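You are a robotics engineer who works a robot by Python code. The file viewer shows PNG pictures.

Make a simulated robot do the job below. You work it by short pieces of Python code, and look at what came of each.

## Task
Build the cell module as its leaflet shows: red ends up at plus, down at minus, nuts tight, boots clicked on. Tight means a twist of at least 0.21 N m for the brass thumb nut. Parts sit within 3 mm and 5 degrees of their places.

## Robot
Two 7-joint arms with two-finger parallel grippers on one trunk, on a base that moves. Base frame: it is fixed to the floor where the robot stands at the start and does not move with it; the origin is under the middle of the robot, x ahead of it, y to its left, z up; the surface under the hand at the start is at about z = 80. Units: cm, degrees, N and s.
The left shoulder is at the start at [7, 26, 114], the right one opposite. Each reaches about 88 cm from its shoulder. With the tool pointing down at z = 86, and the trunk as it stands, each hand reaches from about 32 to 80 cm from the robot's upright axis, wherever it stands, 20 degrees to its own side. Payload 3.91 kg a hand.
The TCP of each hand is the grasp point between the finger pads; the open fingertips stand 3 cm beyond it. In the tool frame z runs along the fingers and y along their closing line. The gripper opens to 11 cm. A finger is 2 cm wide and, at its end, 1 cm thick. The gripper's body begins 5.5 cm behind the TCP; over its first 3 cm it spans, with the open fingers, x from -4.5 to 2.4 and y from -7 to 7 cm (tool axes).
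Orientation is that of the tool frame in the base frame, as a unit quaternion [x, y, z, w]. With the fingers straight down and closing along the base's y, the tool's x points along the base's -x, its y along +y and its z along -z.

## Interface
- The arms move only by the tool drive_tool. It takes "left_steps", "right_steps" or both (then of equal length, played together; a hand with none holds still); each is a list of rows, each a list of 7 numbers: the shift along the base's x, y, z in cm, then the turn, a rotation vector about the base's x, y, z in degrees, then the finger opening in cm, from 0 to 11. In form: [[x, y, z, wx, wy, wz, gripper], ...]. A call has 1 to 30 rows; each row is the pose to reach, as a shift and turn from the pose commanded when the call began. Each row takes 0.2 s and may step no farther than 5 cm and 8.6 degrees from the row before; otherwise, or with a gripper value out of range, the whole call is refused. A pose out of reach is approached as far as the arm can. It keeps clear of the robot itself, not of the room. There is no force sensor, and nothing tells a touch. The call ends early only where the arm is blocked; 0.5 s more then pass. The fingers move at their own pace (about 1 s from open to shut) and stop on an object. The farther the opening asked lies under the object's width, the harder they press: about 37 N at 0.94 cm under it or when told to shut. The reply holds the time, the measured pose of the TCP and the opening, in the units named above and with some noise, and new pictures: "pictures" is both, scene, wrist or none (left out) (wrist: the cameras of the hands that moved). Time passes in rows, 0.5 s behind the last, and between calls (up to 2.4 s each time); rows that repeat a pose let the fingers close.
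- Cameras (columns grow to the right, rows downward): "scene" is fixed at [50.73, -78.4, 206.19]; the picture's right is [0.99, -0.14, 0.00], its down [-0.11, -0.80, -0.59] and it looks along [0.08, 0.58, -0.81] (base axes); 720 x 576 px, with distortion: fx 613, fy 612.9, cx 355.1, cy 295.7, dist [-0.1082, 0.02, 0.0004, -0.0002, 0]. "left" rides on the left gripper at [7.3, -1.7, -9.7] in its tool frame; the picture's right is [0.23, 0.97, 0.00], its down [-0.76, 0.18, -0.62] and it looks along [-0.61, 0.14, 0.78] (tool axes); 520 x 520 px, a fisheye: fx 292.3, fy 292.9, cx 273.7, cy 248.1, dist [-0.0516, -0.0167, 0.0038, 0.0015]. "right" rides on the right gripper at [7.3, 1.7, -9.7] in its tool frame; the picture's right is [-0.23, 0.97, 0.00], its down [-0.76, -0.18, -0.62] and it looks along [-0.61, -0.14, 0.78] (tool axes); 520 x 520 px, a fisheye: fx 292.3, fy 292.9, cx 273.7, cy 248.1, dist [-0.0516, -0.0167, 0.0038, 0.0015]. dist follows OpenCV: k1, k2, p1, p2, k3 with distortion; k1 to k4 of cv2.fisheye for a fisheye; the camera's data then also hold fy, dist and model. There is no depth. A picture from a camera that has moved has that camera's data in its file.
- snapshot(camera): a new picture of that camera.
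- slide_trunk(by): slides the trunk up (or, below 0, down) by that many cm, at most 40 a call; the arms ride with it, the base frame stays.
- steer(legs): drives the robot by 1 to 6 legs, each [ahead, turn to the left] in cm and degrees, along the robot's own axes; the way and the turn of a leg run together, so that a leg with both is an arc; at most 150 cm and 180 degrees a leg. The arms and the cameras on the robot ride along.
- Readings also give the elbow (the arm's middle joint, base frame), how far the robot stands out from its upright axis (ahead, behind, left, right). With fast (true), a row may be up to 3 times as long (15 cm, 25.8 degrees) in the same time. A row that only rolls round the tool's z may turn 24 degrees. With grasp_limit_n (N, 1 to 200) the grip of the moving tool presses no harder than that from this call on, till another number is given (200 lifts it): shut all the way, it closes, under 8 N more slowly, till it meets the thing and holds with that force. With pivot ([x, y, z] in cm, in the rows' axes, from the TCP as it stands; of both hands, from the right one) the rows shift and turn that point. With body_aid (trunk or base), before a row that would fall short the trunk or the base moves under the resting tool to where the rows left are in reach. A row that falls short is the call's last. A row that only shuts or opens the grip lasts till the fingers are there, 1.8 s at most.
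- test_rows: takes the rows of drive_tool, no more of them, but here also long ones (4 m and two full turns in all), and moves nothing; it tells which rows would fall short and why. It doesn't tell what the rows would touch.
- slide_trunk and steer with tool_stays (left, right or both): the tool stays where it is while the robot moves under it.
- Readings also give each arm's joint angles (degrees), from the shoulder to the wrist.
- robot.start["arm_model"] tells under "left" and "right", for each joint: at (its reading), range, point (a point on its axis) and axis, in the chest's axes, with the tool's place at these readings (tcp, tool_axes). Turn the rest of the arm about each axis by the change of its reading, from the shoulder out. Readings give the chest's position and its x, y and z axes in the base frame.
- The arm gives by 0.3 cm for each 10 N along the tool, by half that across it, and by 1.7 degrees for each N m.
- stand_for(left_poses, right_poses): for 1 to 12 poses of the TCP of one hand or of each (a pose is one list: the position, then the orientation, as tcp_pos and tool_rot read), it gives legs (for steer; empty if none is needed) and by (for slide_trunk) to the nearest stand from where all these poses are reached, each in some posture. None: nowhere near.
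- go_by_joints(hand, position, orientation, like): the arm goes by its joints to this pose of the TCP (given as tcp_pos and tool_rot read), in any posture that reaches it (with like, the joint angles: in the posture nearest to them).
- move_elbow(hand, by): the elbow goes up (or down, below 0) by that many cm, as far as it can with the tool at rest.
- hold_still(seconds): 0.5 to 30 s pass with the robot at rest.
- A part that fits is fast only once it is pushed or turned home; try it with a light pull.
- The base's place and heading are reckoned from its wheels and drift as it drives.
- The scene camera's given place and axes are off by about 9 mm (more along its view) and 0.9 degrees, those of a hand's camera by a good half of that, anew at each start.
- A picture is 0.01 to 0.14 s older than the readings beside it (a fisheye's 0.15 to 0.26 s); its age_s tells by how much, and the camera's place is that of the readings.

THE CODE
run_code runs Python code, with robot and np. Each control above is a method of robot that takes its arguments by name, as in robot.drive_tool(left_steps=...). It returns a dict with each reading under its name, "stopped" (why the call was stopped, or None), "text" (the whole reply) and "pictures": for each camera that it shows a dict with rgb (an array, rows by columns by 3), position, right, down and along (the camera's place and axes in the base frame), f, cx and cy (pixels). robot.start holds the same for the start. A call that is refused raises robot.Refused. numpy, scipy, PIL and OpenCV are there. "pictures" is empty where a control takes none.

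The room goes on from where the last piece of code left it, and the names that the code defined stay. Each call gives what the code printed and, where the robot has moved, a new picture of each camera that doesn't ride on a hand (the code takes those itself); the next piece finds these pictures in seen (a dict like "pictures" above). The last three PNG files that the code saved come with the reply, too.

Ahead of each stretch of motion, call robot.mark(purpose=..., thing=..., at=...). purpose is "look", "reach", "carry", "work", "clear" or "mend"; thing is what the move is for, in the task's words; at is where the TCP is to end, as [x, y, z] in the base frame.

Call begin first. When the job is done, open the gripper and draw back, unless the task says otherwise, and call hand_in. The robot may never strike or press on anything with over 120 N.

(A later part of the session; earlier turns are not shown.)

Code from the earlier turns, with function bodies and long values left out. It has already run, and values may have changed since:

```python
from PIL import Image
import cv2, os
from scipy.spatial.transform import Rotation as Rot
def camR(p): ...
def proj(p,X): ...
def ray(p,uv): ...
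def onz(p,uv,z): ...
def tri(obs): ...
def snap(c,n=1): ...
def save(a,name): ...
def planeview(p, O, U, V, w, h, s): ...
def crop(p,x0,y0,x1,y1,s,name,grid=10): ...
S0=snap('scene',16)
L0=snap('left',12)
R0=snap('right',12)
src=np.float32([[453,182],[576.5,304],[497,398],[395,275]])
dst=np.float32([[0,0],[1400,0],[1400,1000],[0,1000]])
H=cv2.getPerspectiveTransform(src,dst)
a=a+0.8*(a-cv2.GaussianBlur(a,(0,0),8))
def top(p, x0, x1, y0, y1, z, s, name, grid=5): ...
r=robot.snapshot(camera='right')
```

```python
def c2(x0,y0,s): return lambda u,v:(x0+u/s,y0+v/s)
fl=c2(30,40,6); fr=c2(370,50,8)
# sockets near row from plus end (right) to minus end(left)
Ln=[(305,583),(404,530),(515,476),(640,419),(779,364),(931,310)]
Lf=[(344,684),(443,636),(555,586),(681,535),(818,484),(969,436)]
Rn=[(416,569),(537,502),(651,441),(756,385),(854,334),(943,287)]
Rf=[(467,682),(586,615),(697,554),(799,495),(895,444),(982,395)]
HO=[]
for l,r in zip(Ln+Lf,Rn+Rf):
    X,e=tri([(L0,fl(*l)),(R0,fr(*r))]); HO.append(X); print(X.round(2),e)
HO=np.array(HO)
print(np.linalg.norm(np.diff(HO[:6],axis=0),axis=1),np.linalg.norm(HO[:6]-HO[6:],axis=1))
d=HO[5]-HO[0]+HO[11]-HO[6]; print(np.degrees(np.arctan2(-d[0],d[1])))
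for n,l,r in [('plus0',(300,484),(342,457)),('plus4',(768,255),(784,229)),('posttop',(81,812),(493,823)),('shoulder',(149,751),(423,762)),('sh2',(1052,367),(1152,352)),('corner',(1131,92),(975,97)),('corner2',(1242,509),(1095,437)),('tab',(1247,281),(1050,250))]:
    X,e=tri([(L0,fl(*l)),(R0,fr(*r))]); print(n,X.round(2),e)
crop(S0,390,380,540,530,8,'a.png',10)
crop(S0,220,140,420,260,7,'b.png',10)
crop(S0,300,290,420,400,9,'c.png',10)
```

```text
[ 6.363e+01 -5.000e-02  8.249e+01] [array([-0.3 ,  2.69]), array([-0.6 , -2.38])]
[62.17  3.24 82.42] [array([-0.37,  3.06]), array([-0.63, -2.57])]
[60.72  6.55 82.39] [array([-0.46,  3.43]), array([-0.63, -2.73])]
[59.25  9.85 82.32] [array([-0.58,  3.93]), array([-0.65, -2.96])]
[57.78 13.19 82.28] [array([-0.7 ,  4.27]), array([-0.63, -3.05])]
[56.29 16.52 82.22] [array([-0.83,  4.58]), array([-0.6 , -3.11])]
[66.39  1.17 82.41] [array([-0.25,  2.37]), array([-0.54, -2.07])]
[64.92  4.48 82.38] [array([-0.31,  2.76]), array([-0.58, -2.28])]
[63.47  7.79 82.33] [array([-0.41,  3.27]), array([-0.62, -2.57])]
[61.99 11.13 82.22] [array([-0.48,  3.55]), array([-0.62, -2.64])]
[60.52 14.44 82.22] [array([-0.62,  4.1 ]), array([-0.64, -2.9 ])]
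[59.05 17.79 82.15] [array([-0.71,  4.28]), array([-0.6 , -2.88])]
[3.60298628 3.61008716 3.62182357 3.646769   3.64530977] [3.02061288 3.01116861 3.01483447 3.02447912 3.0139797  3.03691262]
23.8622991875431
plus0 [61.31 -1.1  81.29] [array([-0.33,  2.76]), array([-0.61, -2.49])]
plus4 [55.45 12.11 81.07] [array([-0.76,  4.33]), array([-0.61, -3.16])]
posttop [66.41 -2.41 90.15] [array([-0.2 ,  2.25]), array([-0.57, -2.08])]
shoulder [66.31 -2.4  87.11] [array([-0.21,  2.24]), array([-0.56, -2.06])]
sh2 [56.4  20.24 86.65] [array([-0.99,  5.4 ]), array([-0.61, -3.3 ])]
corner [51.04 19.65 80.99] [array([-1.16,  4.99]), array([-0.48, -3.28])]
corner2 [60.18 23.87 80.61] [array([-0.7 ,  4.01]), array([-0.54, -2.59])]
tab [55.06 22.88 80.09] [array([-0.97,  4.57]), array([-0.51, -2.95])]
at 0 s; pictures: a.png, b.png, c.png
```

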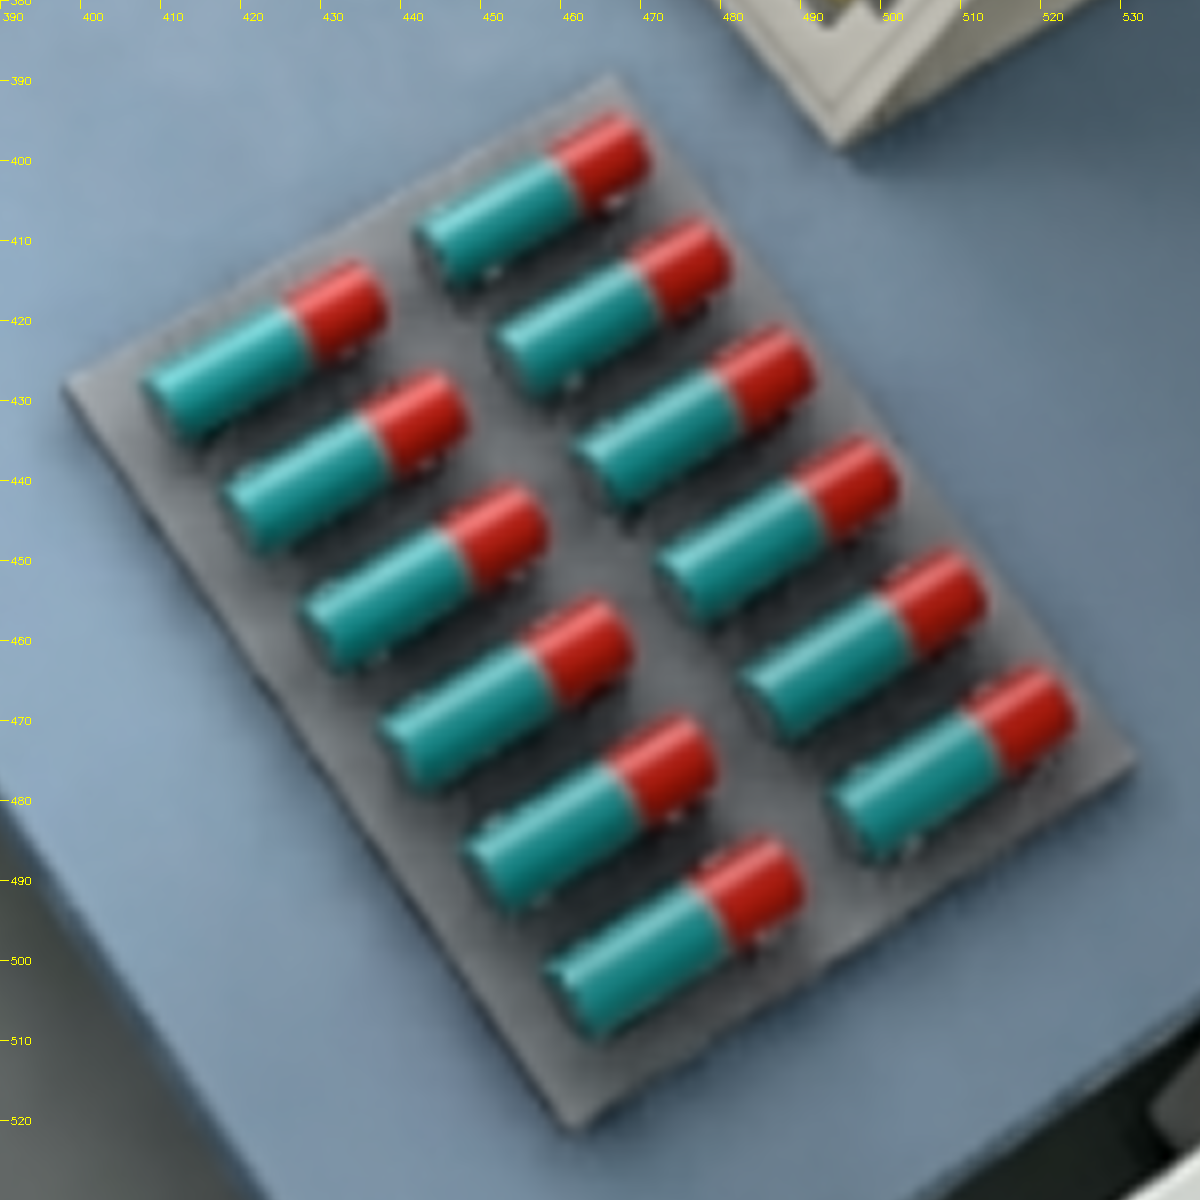

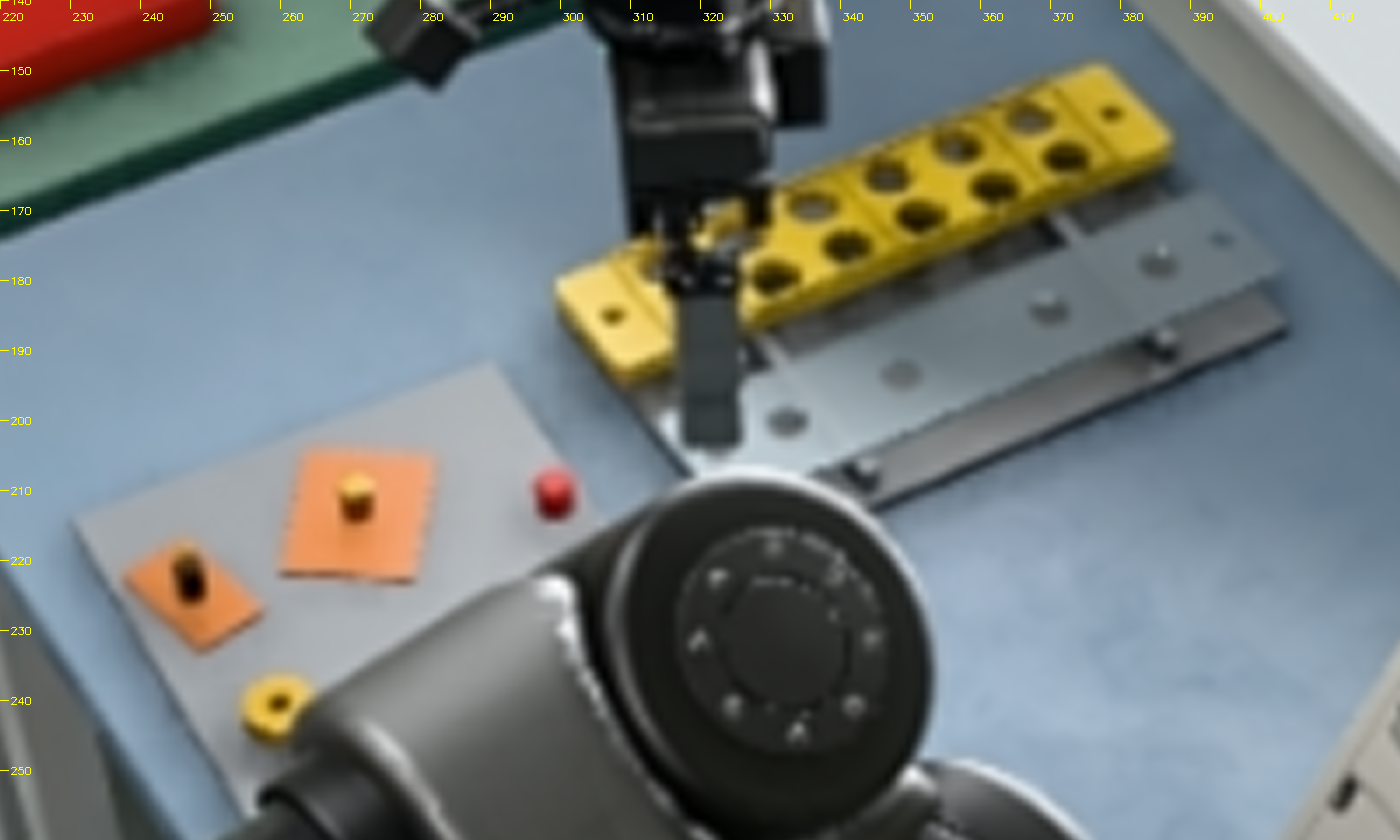

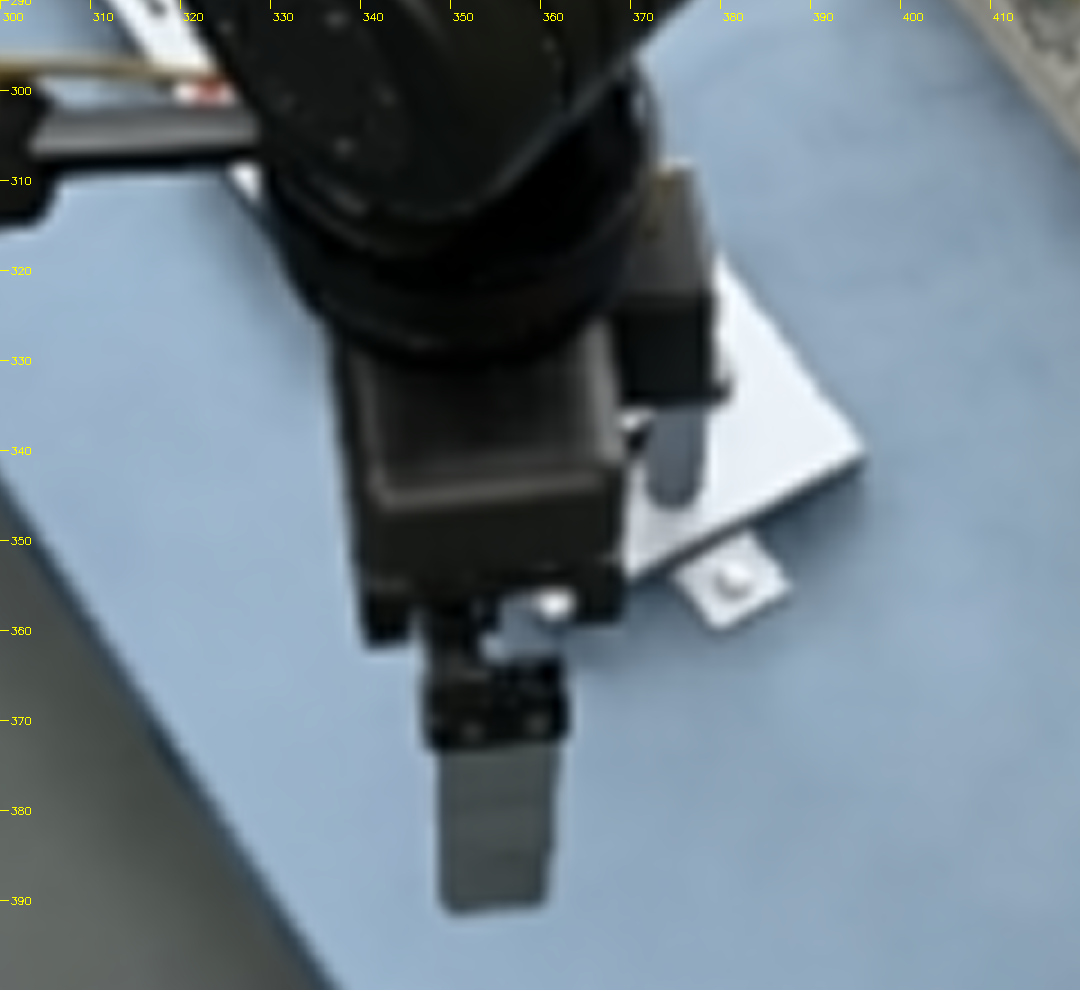

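```python
CAMT={'left':dict(pos=np.array([7.3,-1.7,-9.7]),R=np.array([[0.2268,0.9739,0],[-0.7617,0.1778,-0.623],[-0.607,0.141,0.782]])),
      'right':dict(pos=np.array([7.3,1.7,-9.7]),R=np.array([[-0.2268,0.9739,0],[-0.7617,-0.1778,-0.623],[-0.607,-0.141,0.782]]))}
def toolcam(p,h):
    q=dict(p); q['position']=CAMT[h]['pos']; q['right'],q['down'],q['along']=CAMT[h]['R']; return q
def sideview(q,x,name,y0=-10,y1=10,z0=-6,z1=5,s=60):
    a=np.clip(planeview(q,[x,y0,z1],[0,1,0],[0,0,-1],y1-y0,z1-z0,s),0,255).astype(np.uint8).copy()
    a=(255*(a/255.)**0.7).astype(np.uint8)
    for y in range(y0,y1):
        cv2.putText(a,str(y),(int((y-y0)*s),12),0,0.4,(255,255,0),1)
        for z in range(z0,z1+1):
            cv2.circle(a,(int((y-y0)*s),int((z1-z)*s)),1,(255,0,255),-1)
    for z in range(z0,z1+1): cv2.putText(a,str(z),(2,int((z1-z)*s)),0,0.4,(255,255,0),1)
    if name: save(a,name)
    return a
sideview(toolcam(L0,'left'),1.0,'a.png'); sideview(toolcam(R0,'right'),1.0,'b.png')
print({k:v for k,v in robot.start.items() if k not in('pictures','text','arm_model')})
```

```text
{'stopped': None, 'time_s': 0.0, 'left_tcp_pos': [56.73, 28.16, 108.81], 'left_tool_rot': [0.002, 1.0, 0.001, -0.001], 'left_grip_width': 11.02, 'left_joint angles': [128.5, 26.4, -120.1, 83.7, -83.6, 34.9, 140.1], 'left_elbow': [35.51, 40.63, 134.72], 'right_tcp_pos': [57.7, -23.88, 116.92], 'right_tool_rot': [0.0, 1.0, 0.0, 0.0], 'right_grip_width': 10.98, 'right_joint angles': [137.1, 13.1, -131.4, 70.5, -83.6, 51.4, 132.9], 'right_elbow': [34.3, -32.35, 140.04], 'trunk travel left (down, up)': [-65.0, 29.0], 'robot x, y, heading': [-0.07, 0.01, 0.1], 'stands out': [63.1, 28.4, 48.7, 40.6], 'chest position': [0.03, -0.01, 114.02], 'chest axes': [[1.0, 0.0, -0.0002], [0.0, 1.0, 0.0], [0.0002, 0.0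, 1.0]]}
at 0 s; pictures: a.png, b.png
```

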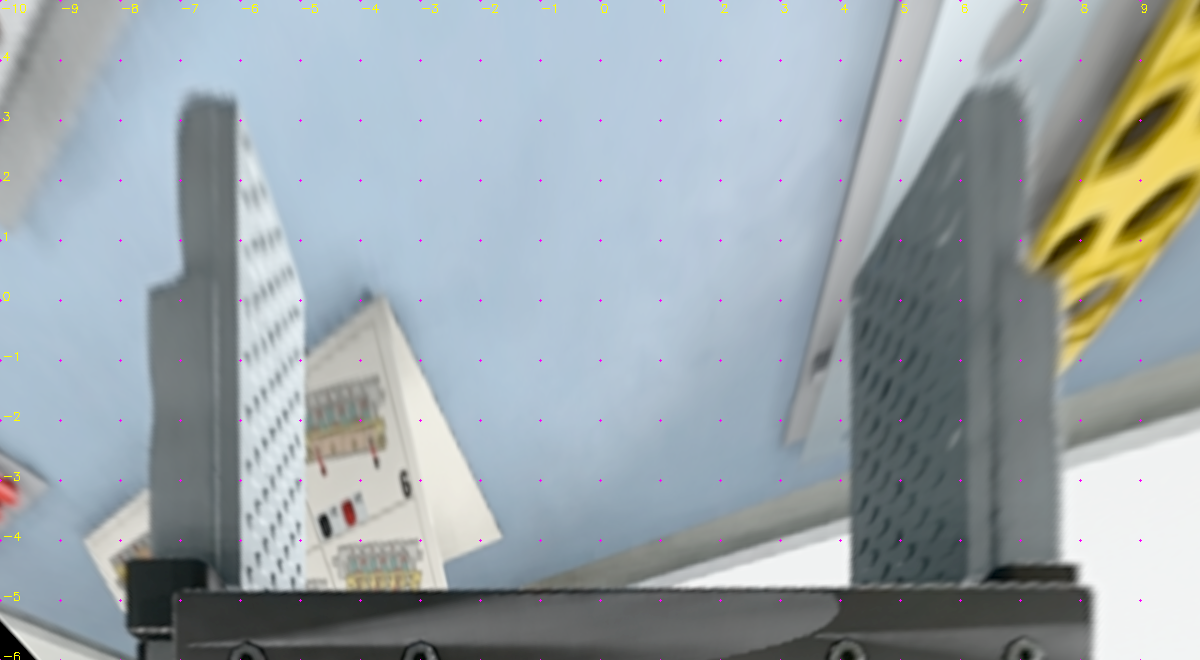

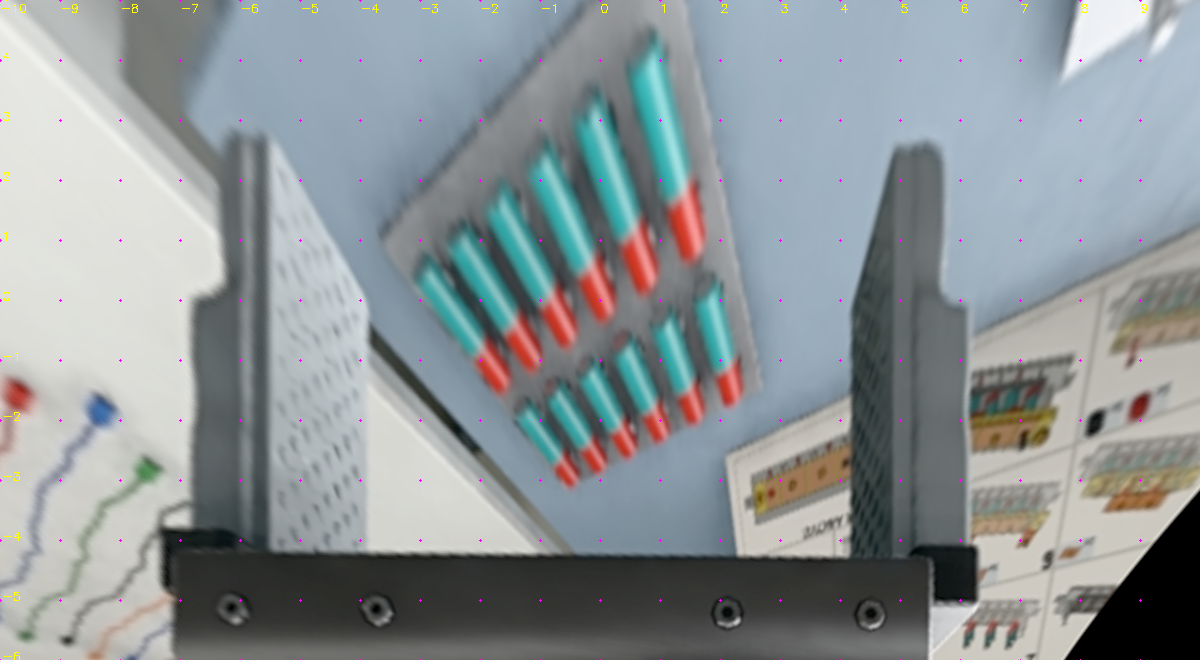

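```python
from scipy.optimize import least_squares
AM=robot.start['arm_model']
def rv(v): return Rot.from_rotvec(np.radians(np.asarray(v,float))).as_matrix()
def rod(ax,t):
    x,y,z=ax;c=np.cos(t);s=np.sin(t);C=1-c
    return np.array([[c+x*x*C,x*y*C-z*s,x*z*C+y*s],[y*x*C+z*s,c+y*y*C,y*z*C-x*s],[z*x*C-y*s,z*y*C+x*s,c+z*z*C]])
ARM={}
for h in AM:
    m=AM[h]; ax=np.array(m['axis']); ax/=np.linalg.norm(ax,axis=1)[:,None]
    ARM[h]=dict(q0=np.array(m['at']),pt=np.array(m['point']),ax=ax,tcp=np.array(m['tcp']),R=np.array(m['tool_axes']).T,rng=np.array(m['range']))
def fk(h,q,jac=False):
    m=ARM[h]; R=np.eye(3); t=np.zeros(3); pts=[];axs=[]
    for i in range(7):
        pts.append(R@m['pt'][i]+t); axs.append(R@m['ax'][i])
        Ri=rod(m['ax'][i],np.radians(q[i]-m['q0'][i])); ti=m['pt'][i]-Ri@m['pt'][i]
        t=R@ti+t; R=R@Ri
    p=R@m['tcp']+t; pts=np.array(pts); axs=np.array(axs)
    if jac: return p,R@m['R'],pts,np.vstack([np.cross(axs,p-pts).T,axs.T*20])
    return p,R@m['R'],pts
def ik(h,p,R,q,margin=3,it=60):
    lo=ARM[h]['rng'][:,0]+margin; hi=ARM[h]['rng'][:,1]-margin; q=np.clip(np.array(q,float),lo,hi)
    for i in range(it):
        pp,RR,pts,J=fk(h,q,True)
        e=np.r_[p-pp,20*Rot.from_matrix(R@RR.T).as_rotvec()]
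        n=np.linalg.norm(e)
        if n<0.01: break
        if n>6: e*=6/n
        free=np.ones(7,bool)
        for k in range(3):
            Jf=J*free; dq=np.degrees(Jf.T@np.linalg.solve(Jf@Jf.T+0.5*np.eye(6),e))
            bad=((q<=lo+1e-6)&(dq<0))|((q>=hi-1e-6)&(dq>0))
            if not bad.any(): break
            free&=~bad
        q=np.clip(q+dq,lo,hi)
    return q,n
TH=23.9
A_=np.array([np.cos(np.radians(TH)),np.sin(np.radians(TH)),0]); B_=np.array([-A_[1],A_[0],0]); Z_=np.array([0,0,1.])
def W(a,b,z): return a*A_+b*B_+z*Z_
def T_(X): X=np.asarray(X); return np.stack([X@A_,X@B_,X[...,2]],-1)
RD=np.diag([-1.,1,-1])
def ori(yaw=0,tilt=0,roll=0):
    # yaw rel. table; tilt>0: fingers point away from robot; roll about tool z
    return rv([0,0,TH+yaw])@rv([0,-tilt,0])@RD@rv([0,0,roll])
print(ori(0,45,0).round(2))
# cells
fs=c2(390,380,8); fc=c2(180,150,8)
Sb=[(308,335),(380,443),(460,558),(540,675),(622,795),(706,915),(570,188),(648,291),(730,398),(812,510),(898,622),(985,738)]
Rb=[(945,385),(805,470),(668,552),(540,630),(418,705),(305,780),(1152,660),(1020,727),(890,800),(765,865),(650,925),(540,990)]
for s,r in zip(Sb,Rb):
    X,e=tri([(S0,fs(*s)),(R0,fc(*r))]); print(T_(X).round(2),e)
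print(T_(HO).round(2))
fb=c2(220,140,7); fa=c2(30,0,3)
for n,s,l in [('yel hole near',(613,315),(1240,450)),('cover hole',(787,422),(1081,520)),('cover2',(902,373),(1080,616)),('knob',(355,485),(1175,178)),('redboot',(555,482),(1110,320)),('nut',(280,703),(957,15)),('matcorner',(490,362),(1258,348))]:
    X,e=tri([(S0,fb(*s)),(L0,fa(*l))]); print(n,T_(X).round(2),e)
print('yel far',T_(onz(S0,fb(1112,112),83.5)),T_(onz(S0,fb(613,315),83.5)))
for n,s in [('BL',(395,275)),('BR',(497,398))]: print(n,T_(onz(S0,s,80)))
print(T_(tri([(S0,(576.5,304)),(S0,(576.5,304.1))])[0]))
```

```text
[[-0.65 -0.41  0.65]
 [-0.29  0.91  0.29]
 [-0.71  0.   -0.71]]
[ 58.98 -52.4   81.01] [array([ 2.06, -2.55]), array([-2.96, -2.83])]
[ 58.77 -56.12  81.2 ] [array([ 2.26, -2.69]), array([-3.04, -2.97])]
[ 58.67 -59.96  81.12] [array([ 2.35, -2.69]), array([-2.94, -2.95])]
[ 58.57 -63.75  81.05] [array([ 2.5 , -2.77]), array([-2.92, -2.98])]
[ 58.44 -67.56  81.03] [array([ 2.63, -2.84]), array([-2.89, -2.99])]
[ 58.32 -71.33  81.17] [array([ 2.83, -2.99]), array([-2.93, -3.06])]
[ 67.79 -52.62  81.41] [array([ 1.74, -3.34]), array([-3.54, -2.66])]
[ 67.75 -56.31  81.2 ] [array([ 1.76, -3.1 ]), array([-3.19, -2.52])]
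[ 67.68 -60.11  81.25] [array([ 1.85, -3.06]), array([-3.05, -2.51])]
[ 67.58 -63.9   81.14] [array([ 1.94, -3.02]), array([-2.92, -2.48])]
[ 67.61 -67.64  80.9 ] [array([ 1.96, -2.91]), array([-2.71, -2.37])]
[ 67.56 -71.43  80.97] [array([ 2.2 , -3.15]), array([-2.83, -2.52])]
[[ 58.15 -25.83  82.49]
 [ 58.16 -22.23  82.42]
 [ 58.17 -18.62  82.39]
 [ 58.16 -14.99  82.32]
 [ 58.17 -11.35  82.28]
 [ 58.15  -7.7   82.22]
 [ 61.17 -25.83  82.41]
 [ 61.17 -22.21  82.38]
 [ 61.18 -18.59  82.33]
 [ 61.18 -14.94  82.22]
 [ 61.18 -11.31  82.22]
 [ 61.19  -7.66  82.15]]
yel hole near [73.   29.52 77.74] [array([-1.11,  0.63]), array([0.  , 2.22])]
cover hole [75.65 18.86 79.08] [array([-0.4 ,  0.37]), array([0.18, 0.99])]
cover2 [81.37 18.86 79.07] [array([-0.02,  0.03]), array([0.02, 0.06])]
knob [57.51 23.18 81.93] [array([-2.38, -0.7 ]), array([-2.84,  3.12])]
redboot [65.   20.14 80.22] [array([-1.96,  0.37]), array([-0.93,  3.56])]
nut [49.81 14.24 81.96] [array([-2.18, -0.65]), array([-2.51,  3.1 ])]
matcorner [67.21 30.64 77.26] [array([-2.21,  0.08]), array([-1.44,  3.21])]
yel far [94.92999083 23.77121432 83.5       ] [70.77536559 24.12388152 83.5       ]
BL [ 75.39256139 -14.02111996  80.        ]
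BR [ 75.34793048 -55.92391387  80.        ]
[ 14.61700233 -92.23034299 206.19000056]
at 0 s; pictures: none, as the robot has not moved
```

```python
from scipy.ndimage import map_coordinates, gaussian_filter1d
for h in CAMT:
    u,s,vt=np.linalg.svd(CAMT[h]['R']); CAMT[h]['R']=u@vt
# exact nominal mount from the start pictures
for h,p in (('left',L0),('right',R0)):
    pp,RR,_=fk(h,ARM[h]['q0']); pp=pp+np.array([0,0,114.0])
    print(h,(RR.T@(p['position']-pp)).round(3),(camR(p)@RR).round(4))
def mount(h,x):
    return CAMT[h]['pos']+np.asarray(x[:3]), CAMT[h]['R']@rv(x[3:6]).T
def tcam(p,h,x):
    q=dict(p); pos,R=mount(h,x); q['position']=pos; q['right'],q['down'],q['along']=R; return q
def edges(img,uv,nrm,half=4,sign=0,chan=None):
    # uv: Nx2, nrm: Nx2 unit normals -> subpixel edge points, strengths
    t=np.arange(-half-2,half+2.01,0.125)
    X=uv[:,None,:]+t[None,:,None]*nrm[:,None,:]
    if chan is None: ims=[img[...,k] for k in range(3)]
    else: ims=[chan]
    pr=np.stack([map_coordinates(im,[X[...,1],X[...,0]],order=3,mode='nearest') for im in ims],-1)
    g=gaussian_filter1d(pr,5,axis=1,order=1)*8
    m=np.linalg.norm(g,axis=-1) if sign==0 else sign*g.mean(-1)
    m[:,np.abs(t)>half]=0
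    i=m.argmax(1); k=np.arange(len(uv))
    a,b,c=m[k,np.maximum(i-1,0)],m[k,i],m[k,np.minimum(i+1,len(t)-1)]
    off=t[i]+0.125*np.clip(0.5*(a-c)/(a-2*b+c-1e-9),-1,1)
    ok=np.abs(t[i])<half-0.2
    return uv+off[:,None]*nrm, b*ok
def line_edges(q,P0,P1,n=20,half=4,sign=0,chan=None):
    s=np.linspace(0,1,n)[:,None]; X=np.array(P0)*(1-s)+np.array(P1)*s; d=np.array(P1,float)-P0; d/=np.linalg.norm(d)
    uv=proj(q,X); tg=proj(q,X+0.01*d)-uv; tg/=np.linalg.norm(tg,axis=1)[:,None]
    e,st=edges(q['rgb'],uv,np.stack([-tg[:,1],tg[:,0]],1),half,sign,chan)
    return e,st
def line_res(q,P0,P1,e):
    n=np.cross(np.array(P0)-q['position'],np.array(P1)-q['position']); n/=np.linalg.norm(n)
    return ray(q,e)@n*q['f']
def finger_lines(w):
    L=[]
    for s in (-1,1):
        y=s*w/2
        L+=[([-1,y,-1.5],[-1,y,2.6]),([1,y,-3.5],[1,y,2.6]),([-0.7,y,3],[0.7,y,3])]
    return L
def show(q,pts,box,s,name,cols=None):
    b=crop(q,*box,s,None,20)
    for k,e in enumerate(pts):
        for u,v in np.reshape(e,(-1,2)):
            cv2.circle(b,(int(round((u-box[0])*s)),int(round((v-box[1])*s))),1,(cols[k] if cols else (255,0,255)),-1)
    save(b,name)
XH={'left':np.array([-0.55,0,0,0,0,0.]),'right':np.array([0.33,0.3,0.2,0,0,0])}
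crop(L0,40,140,500,360,3,'a.png',20); crop(R0,60,150,500,370,3,'b.png',20)
```

```text
left [ 7.383 -1.698 -9.608] [[ 2.266e-01  9.740e-01  9.000e-04]
 [-7.621e-01  1.779e-01 -6.226e-01]
 [-6.065e-01  1.404e-01  7.826e-01]]
right [ 7.228  1.791 -9.691] [[-2.269e-01  9.739e-01 -3.000e-04]
 [-7.613e-01 -1.775e-01 -6.237e-01]
 [-6.075e-01 -1.413e-01  7.817e-01]]
at 0 s; pictures: a.png, b.png
```

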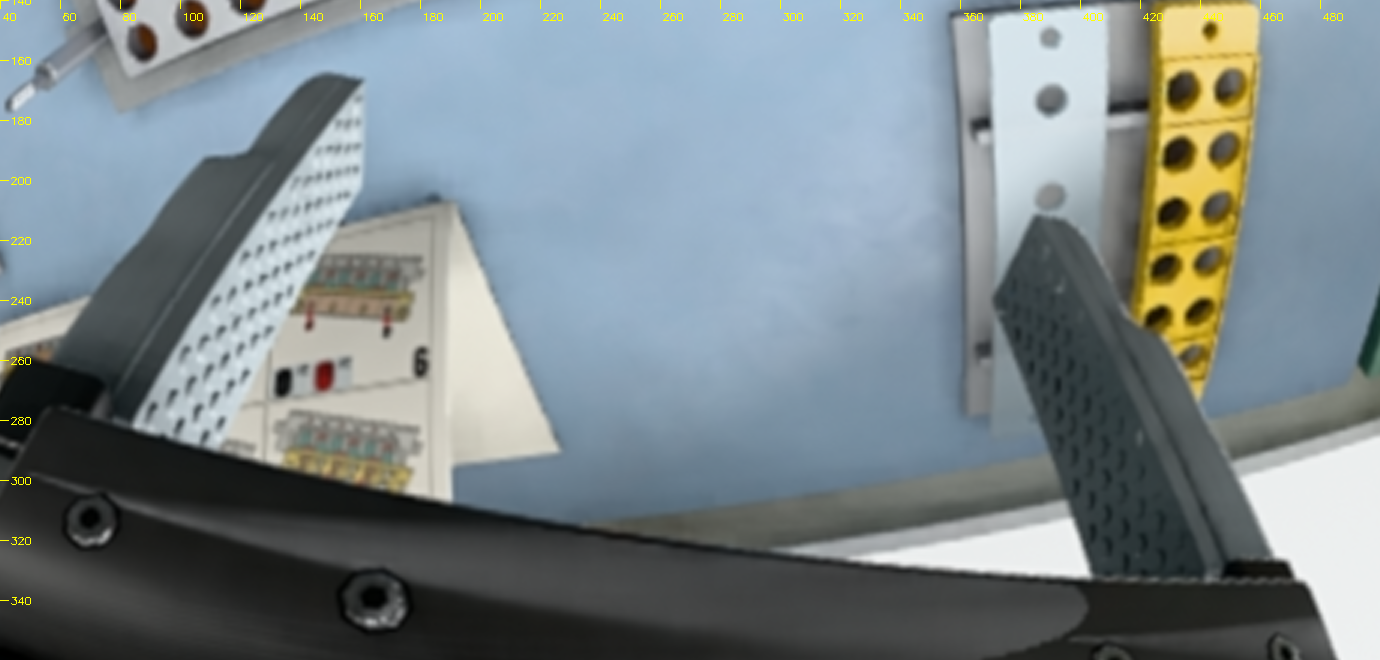

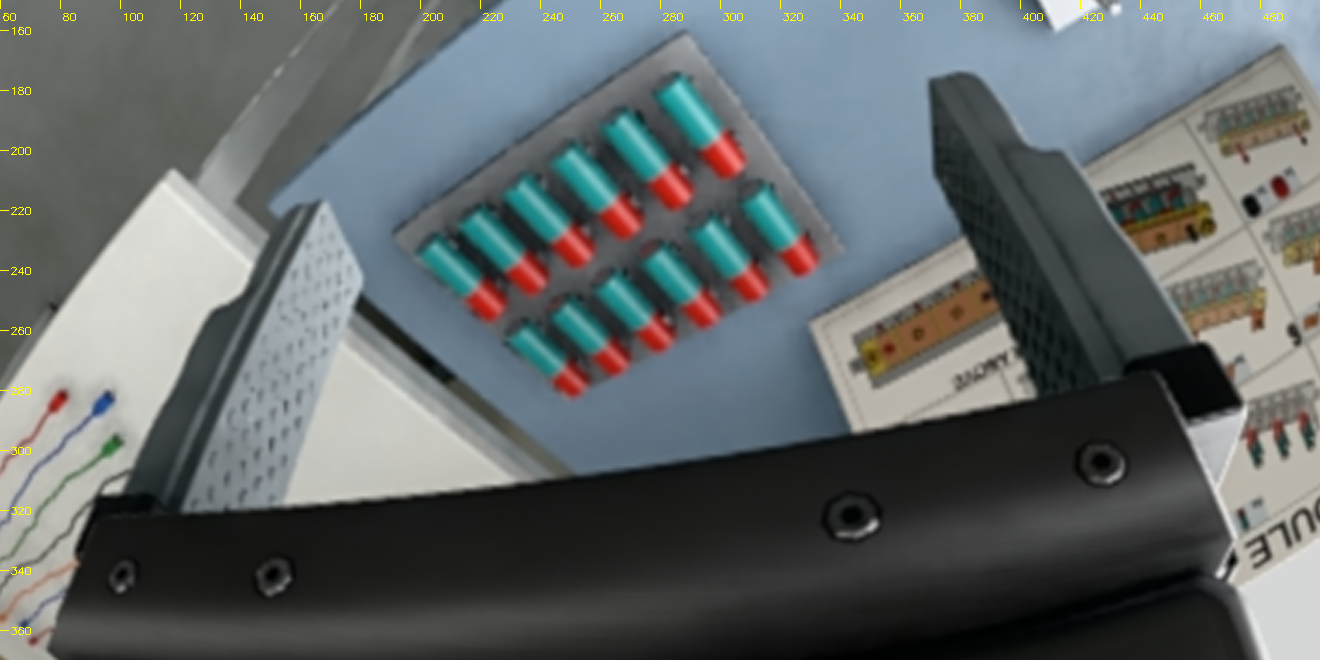

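```python
def mkmount(sg):
    r=np.array([sg*1.7,7.3,0]);r/=np.linalg.norm(r); t=np.radians(38.55)
    hd=np.array([-7.3,sg*1.7,0]);hd/=np.linalg.norm(hd)
    al=hd*np.sin(t)+np.array([0,0,np.cos(t)]); return np.array([r,np.cross(al,r),al])
CAMT['left']['R']=mkmount(1); CAMT['right']['R']=mkmount(-1); print(CAMT)
ps=[robot.snapshot(camera='right')['pictures']['right'] for i in range(5)]
for p in ps: print(p['position'],p['right'],p['along'])
fa=c2(40,140,3); fb=c2(60,150,3)
CO={'left':[([1,-5.5,3],fa(363,80)),([-1,-5.5,3],fa(363,187)),([1,5.5,3],fa(1037,215)),([-1,5.5,3],fa(993,299))],
    'right':[([1,-5.5,3],fb(326,200)),([-1,-5.5,3],fb(364,279)),([1,5.5,3],fb(929,78)),([-1,5.5,3],fb(933,175))]}
SC={'left':[(70.3,313.0),(164.6,339.3),(411,362.5),(468,358.5)],'right':[(100.7,342),(151,342.3),(343.8,321.7),(427,304)]}
PP={'left':L0,'right':R0}
def res(x,ED=None):
    r=[]
    for k,h in enumerate(['left','right']):
        q=tcam(PP[h],h,x[6*k:6*k+6])
        for X,uv in CO[h]: r+=list((proj(q,X)-uv)*(0.3 if ED else 1))
        sx,sz,y1,y2=x[12:16]
        for y,uv in zip([-y2,-y1,y1,y2],SC[h]): r+=list((proj(q,[sx,y,sz])-uv)*0.7)
        if ED:
            for (P0,P1),e in ED[h]: r+=list(line_res(q,P0,P1,e)*0.6)
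            r+=list(line_res(q,[x[16],-5,x[17]],[x[16],5,x[17]],BE[h])*0.6)
        r+=list(x[6*k:6*k+3]/0.4*0.4)+list(x[6*k+3:6*k+6]/0.5*0.4)
    if ED: r+=[(x[16]-2.4)*1]
    return np.array(r)
x=np.r_[XH['left'],XH['right'],2.4,-6.3,2.5,5,2.4,-5.5]
s=least_squares(res,x); x=s.x; print(x.round(2),np.abs(s.fun).max())
for it in range(2):
    ED={};BE={}
    for k,h in enumerate(['left','right']):
        q=tcam(PP[h],h,x[6*k:6*k+6]); ED[h]=[]
        for P0,P1 in finger_lines(11.0):
            e,st=line_edges(q,P0,P1,12 if P0[2]!=3 else 6,2.0); ED[h].append(((P0,P1),e[st>4]))
        e,st=line_edges(q,[x[16],-3.5,x[17]],[x[16],3.5,x[17]],30,12 if it==0 else 3,sign=-1); BE[h]=e[st>8]
    s=least_squares(res,x,args=(ED,),loss='soft_l1',f_scale=0.3); x=s.x; print(x.round(2),np.sqrt(np.mean(s.fun**2)))
print(np.sqrt(np.diag(np.linalg.inv(s.jac.T@s.jac))).round(2)*0.3)
for k,h in enumerate(['left','right']):
    XH[h]=x[6*k:6*k+6].copy(); q=tcam(PP[h],h,XH[h])
    show(q,[e for _,e in ED[h]]+[BE[h]]+[proj(q,np.linspace(P0,P1,40)) for P0,P1 in finger_lines(11)],(60,150,500,370),3,'ab'[k]+'.png',[(255,0,255)]*7+[(0,255,0)]*6)
XF={h:XH[h].copy() for h in XH}; XFall=x.copy()
```

```text
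{'left': {'pos': array([ 7.3, -1.7, -9.7]), 'R': array([[ 0.22680784,  0.97393953,  0.        ],
       [-0.76168364,  0.17737838, -0.62319735],
       [-0.60695654,  0.14134604,  0.78206461]])}, 'right': {'pos': array([ 7.3,  1.7, -9.7]), 'R': array([[-0.22680784,  0.97393953,  0.        ],
       [-0.76168364, -0.17737838, -0.62319735],
       [-0.60695654, -0.14134604,  0.78206461]])}}
[ 50.42 -22.17 126.66] [2.268e-01 9.739e-01 4.000e-04] [ 0.6076 -0.1412 -0.7815]
[ 50.42 -22.17 126.66] [2.268e-01 9.739e-01 4.000e-04] [ 0.6076 -0.1412 -0.7815]
[ 50.42 -22.17 126.66] [2.268e-01 9.739e-01 4.000e-04] [ 0.6076 -0.1412 -0.7815]
[ 50.42 -22.17 126.66] [2.268e-01 9.739e-01 4.000e-04] [ 0.6076 -0.1412 -0.7815]
[ 50.42 -22.17 126.66] [2.268e-01 9.739e-01 4.000e-04] [ 0.6076 -0.1412 -0.7815]
[-0.44  0.21  0.9   0.03 -0.87  0.58  0.49  0.38 -0.33  0.18 -0.49 -0.32
  2.43 -6.28  2.45  4.47  2.4  -5.5 ] 1.4273652523974647
[-0.51  0.16  0.86 -0.06 -0.7   0.33  0.43  0.42 -0.38  0.26 -0.39 -0.28
  2.32 -6.28  2.48  4.52  2.28 -5.43] 0.25822882798207886
[-0.5   0.16  0.87 -0.08 -0.74  0.35  0.44  0.42 -0.37  0.26 -0.42 -0.27
  2.33 -6.27  2.48  4.53  2.28 -5.42] 0.25334902474940074
[0.024 0.024 0.024 0.066 0.159 0.096 0.027 0.033 0.027 0.081 0.153 0.114
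 0.042 0.03  0.021 0.033 0.114 0.093]
at 0 s; pictures: a.png, b.png
```

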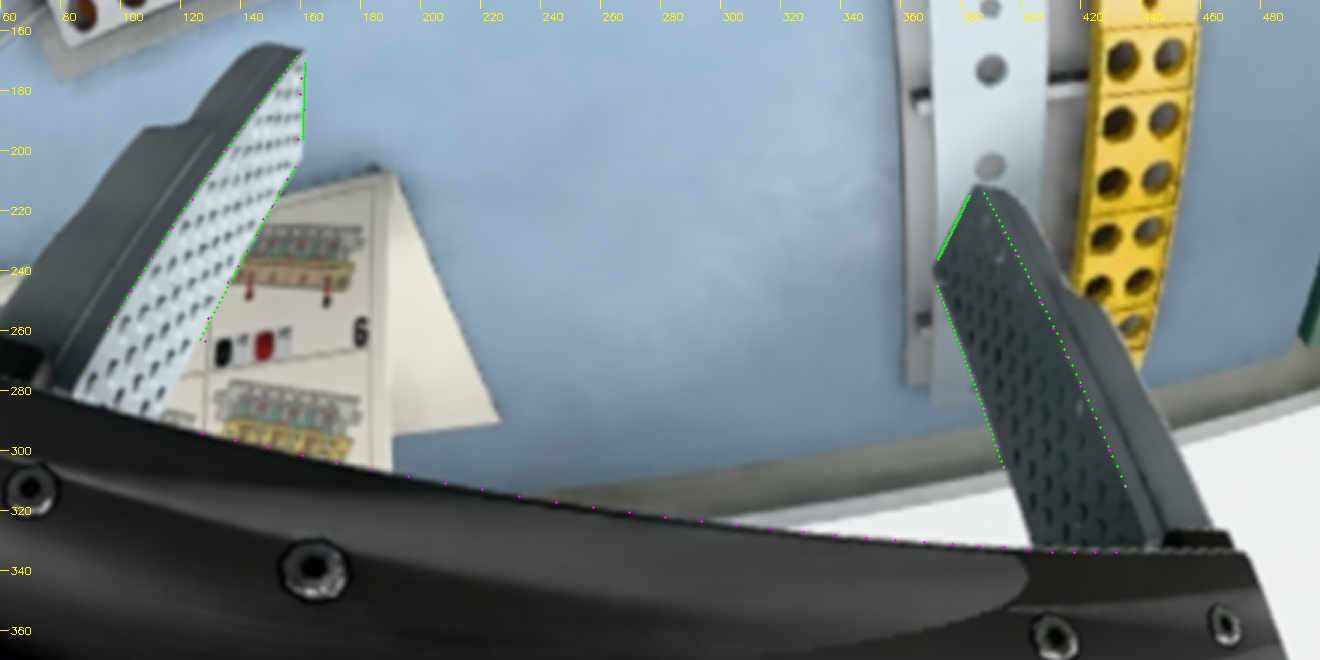

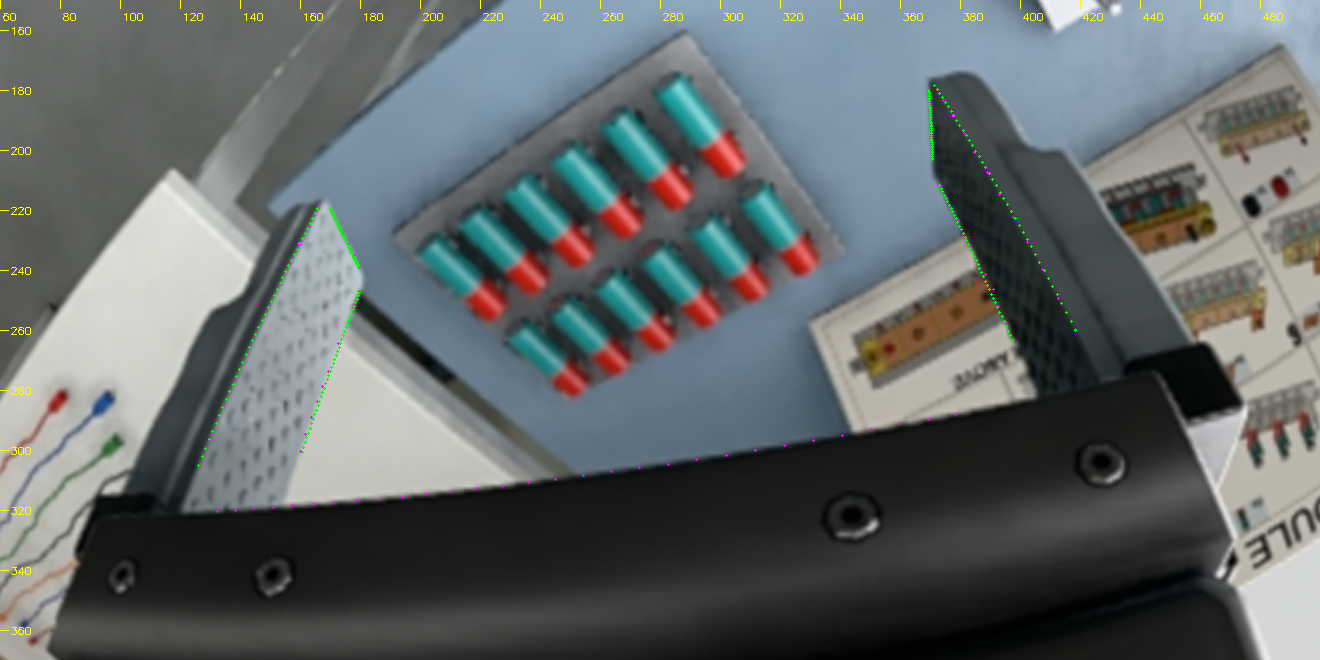

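```python
def toolpose(p,h):
    Rt=camR(p).T@CAMT[h]['R']; return np.asarray(p['position'])-Rt@CAMT[h]['pos'],Rt
def wcam(p,h,x=None,pose=None):
    pos,R=mount(h,XH[h] if x is None else x); t,Rt=toolpose(p,h) if pose is None else pose
    q=dict(p); q['position']=t+Rt@pos; q['right'],q['down'],q['along']=R@Rt.T; return q
L0c=wcam(L0,'left'); R0c=wcam(R0,'right')
HO=[]
for l,r in zip(Ln+Lf,Rn+Rf):
    X,e=tri([(L0c,fl(*l)),(R0c,fr(*r))]); HO.append(X); print(T_(X).round(2),e)
for n,l,r in [('plus0',(300,484),(342,457)),('plus4',(768,255),(784,229)),('posttop',(81,812),(493,823)),('shoulder',(149,751),(423,762)),('sh2',(1052,367),(1152,352)),('corner',(1131,92),(975,97)),('corner2',(1242,509),(1095,437)),('tab',(1247,281),(1050,250))]:
    X,e=tri([(L0c,fl(*l)),(R0c,fr(*r))]); print(n,T_(X).round(2),e)
for r in Rb: print(T_(onz(R0c,fc(*r),82.3)).round(2))
def ttop(p,a0,a1,b0,b1,z,s,name,grid=5):
    a=planeview(p,W(a1,b1,z),-B_,-A_,b1-b0,a1-a0,s)
    b=np.clip(a,0,255).astype(np.uint8).copy()
    if grid:
        for x in np.arange(np.ceil(a0/grid)*grid,a1,grid):
            Y=int(round((a1-x)*s)); cv2.putText(b,f'{x:g}',(10,Y+4),0,0.4,(255,255,0),1); cv2.line(b,(0,Y),(8,Y),(255,255,0),1)
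            for y in np.arange(np.ceil(b0/grid)*grid,b1,grid):
                X=int(round((b1-y)*s)); cv2.circle(b,(X,Y),1,(255,0,255),-1)
        for y in np.arange(np.ceil(b0/grid)*grid,b1,grid):
            X=int(round((b1-y)*s)); cv2.putText(b,f'{y:g}',(X-8,20),0,0.4,(255,255,0),1); cv2.line(b,(X,0),(X,8),(255,255,0),1)
    if name: save(b,name)
    return b
ttop(L0c,42,100,-35,35,80.3,18,'a.png'); ttop(R0c,42,85,-80,-35,81.5,24,'b.png')
```

```text
[ 58.63 -25.38  82.34] [array([-0.08,  0.78]), array([-0.17, -0.67])]
[ 58.62 -21.78  82.33] [array([-0.09,  0.83]), array([-0.16, -0.67])]
[ 58.61 -18.18  82.35] [array([-0.11,  0.85]), array([-0.15, -0.66])]
[ 58.58 -14.59  82.34] [array([-0.14,  1.01]), array([-0.16, -0.73])]
[ 58.57 -10.99  82.35] [array([-0.15,  0.98]), array([-0.14, -0.68])]
[58.54 -7.4  82.34] [array([-0.16,  0.93]), array([-0.12, -0.61])]
[ 61.62 -25.37  82.35] [array([-0.07,  0.68]), array([-0.15, -0.58])]
[ 61.59 -21.75  82.38] [array([-0.08,  0.76]), array([-0.15, -0.61])]
[ 61.58 -18.15  82.38] [array([-0.11,  0.94]), array([-0.17, -0.72])]
[ 61.56 -14.54  82.33] [array([-0.11,  0.87]), array([-0.15, -0.63])]
[ 61.53 -10.96  82.38] [array([-0.15,  1.07]), array([-0.16, -0.73])]
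[61.52 -7.37 82.37] [array([-0.14,  0.89]), array([-0.12, -0.58])]
plus0 [ 56.11 -25.43  81.07] [array([-0.07,  0.67]), array([-0.14, -0.58])]
plus4 [ 56.05 -11.05  81.05] [array([-0.15,  0.91]), array([-0.12, -0.65])]
posttop [ 60.19 -28.55  89.98] [array([-0.08,  1.05]), array([-0.25, -0.94])]
shoulder [ 60.11 -28.55  86.94] [array([-0.07,  0.87]), array([-0.21, -0.77])]
sh2 [60.05 -4.07 86.87] [array([-0.22,  1.29]), array([-0.14, -0.76])]
corner [55.06 -2.51 81.02] [array([-0.17,  0.78]), array([-0.07, -0.5 ])]
corner2 [64.91 -2.42 81.03] [array([-0.09,  0.54]), array([-0.07, -0.34])]
tab [59.95 -1.24 80.33] [array([-0.12,  0.62]), array([-0.07, -0.39])]
[ 59.44 -51.77  82.3 ]
[ 59.4  -55.53  82.3 ]
[ 59.31 -59.34  82.3 ]
[ 59.23 -63.09  82.3 ]
[ 59.14 -66.89  82.3 ]
[ 59.17 -70.75  82.3 ]
[ 68.57 -51.93  82.3 ]
[ 68.38 -55.59  82.3 ]
[ 68.37 -59.43  82.3 ]
[ 68.24 -63.19  82.3 ]
[ 68.11 -66.81  82.3 ]
[ 68.21 -70.64  82.3 ]
at 0 s; pictures: a.png, b.png
```

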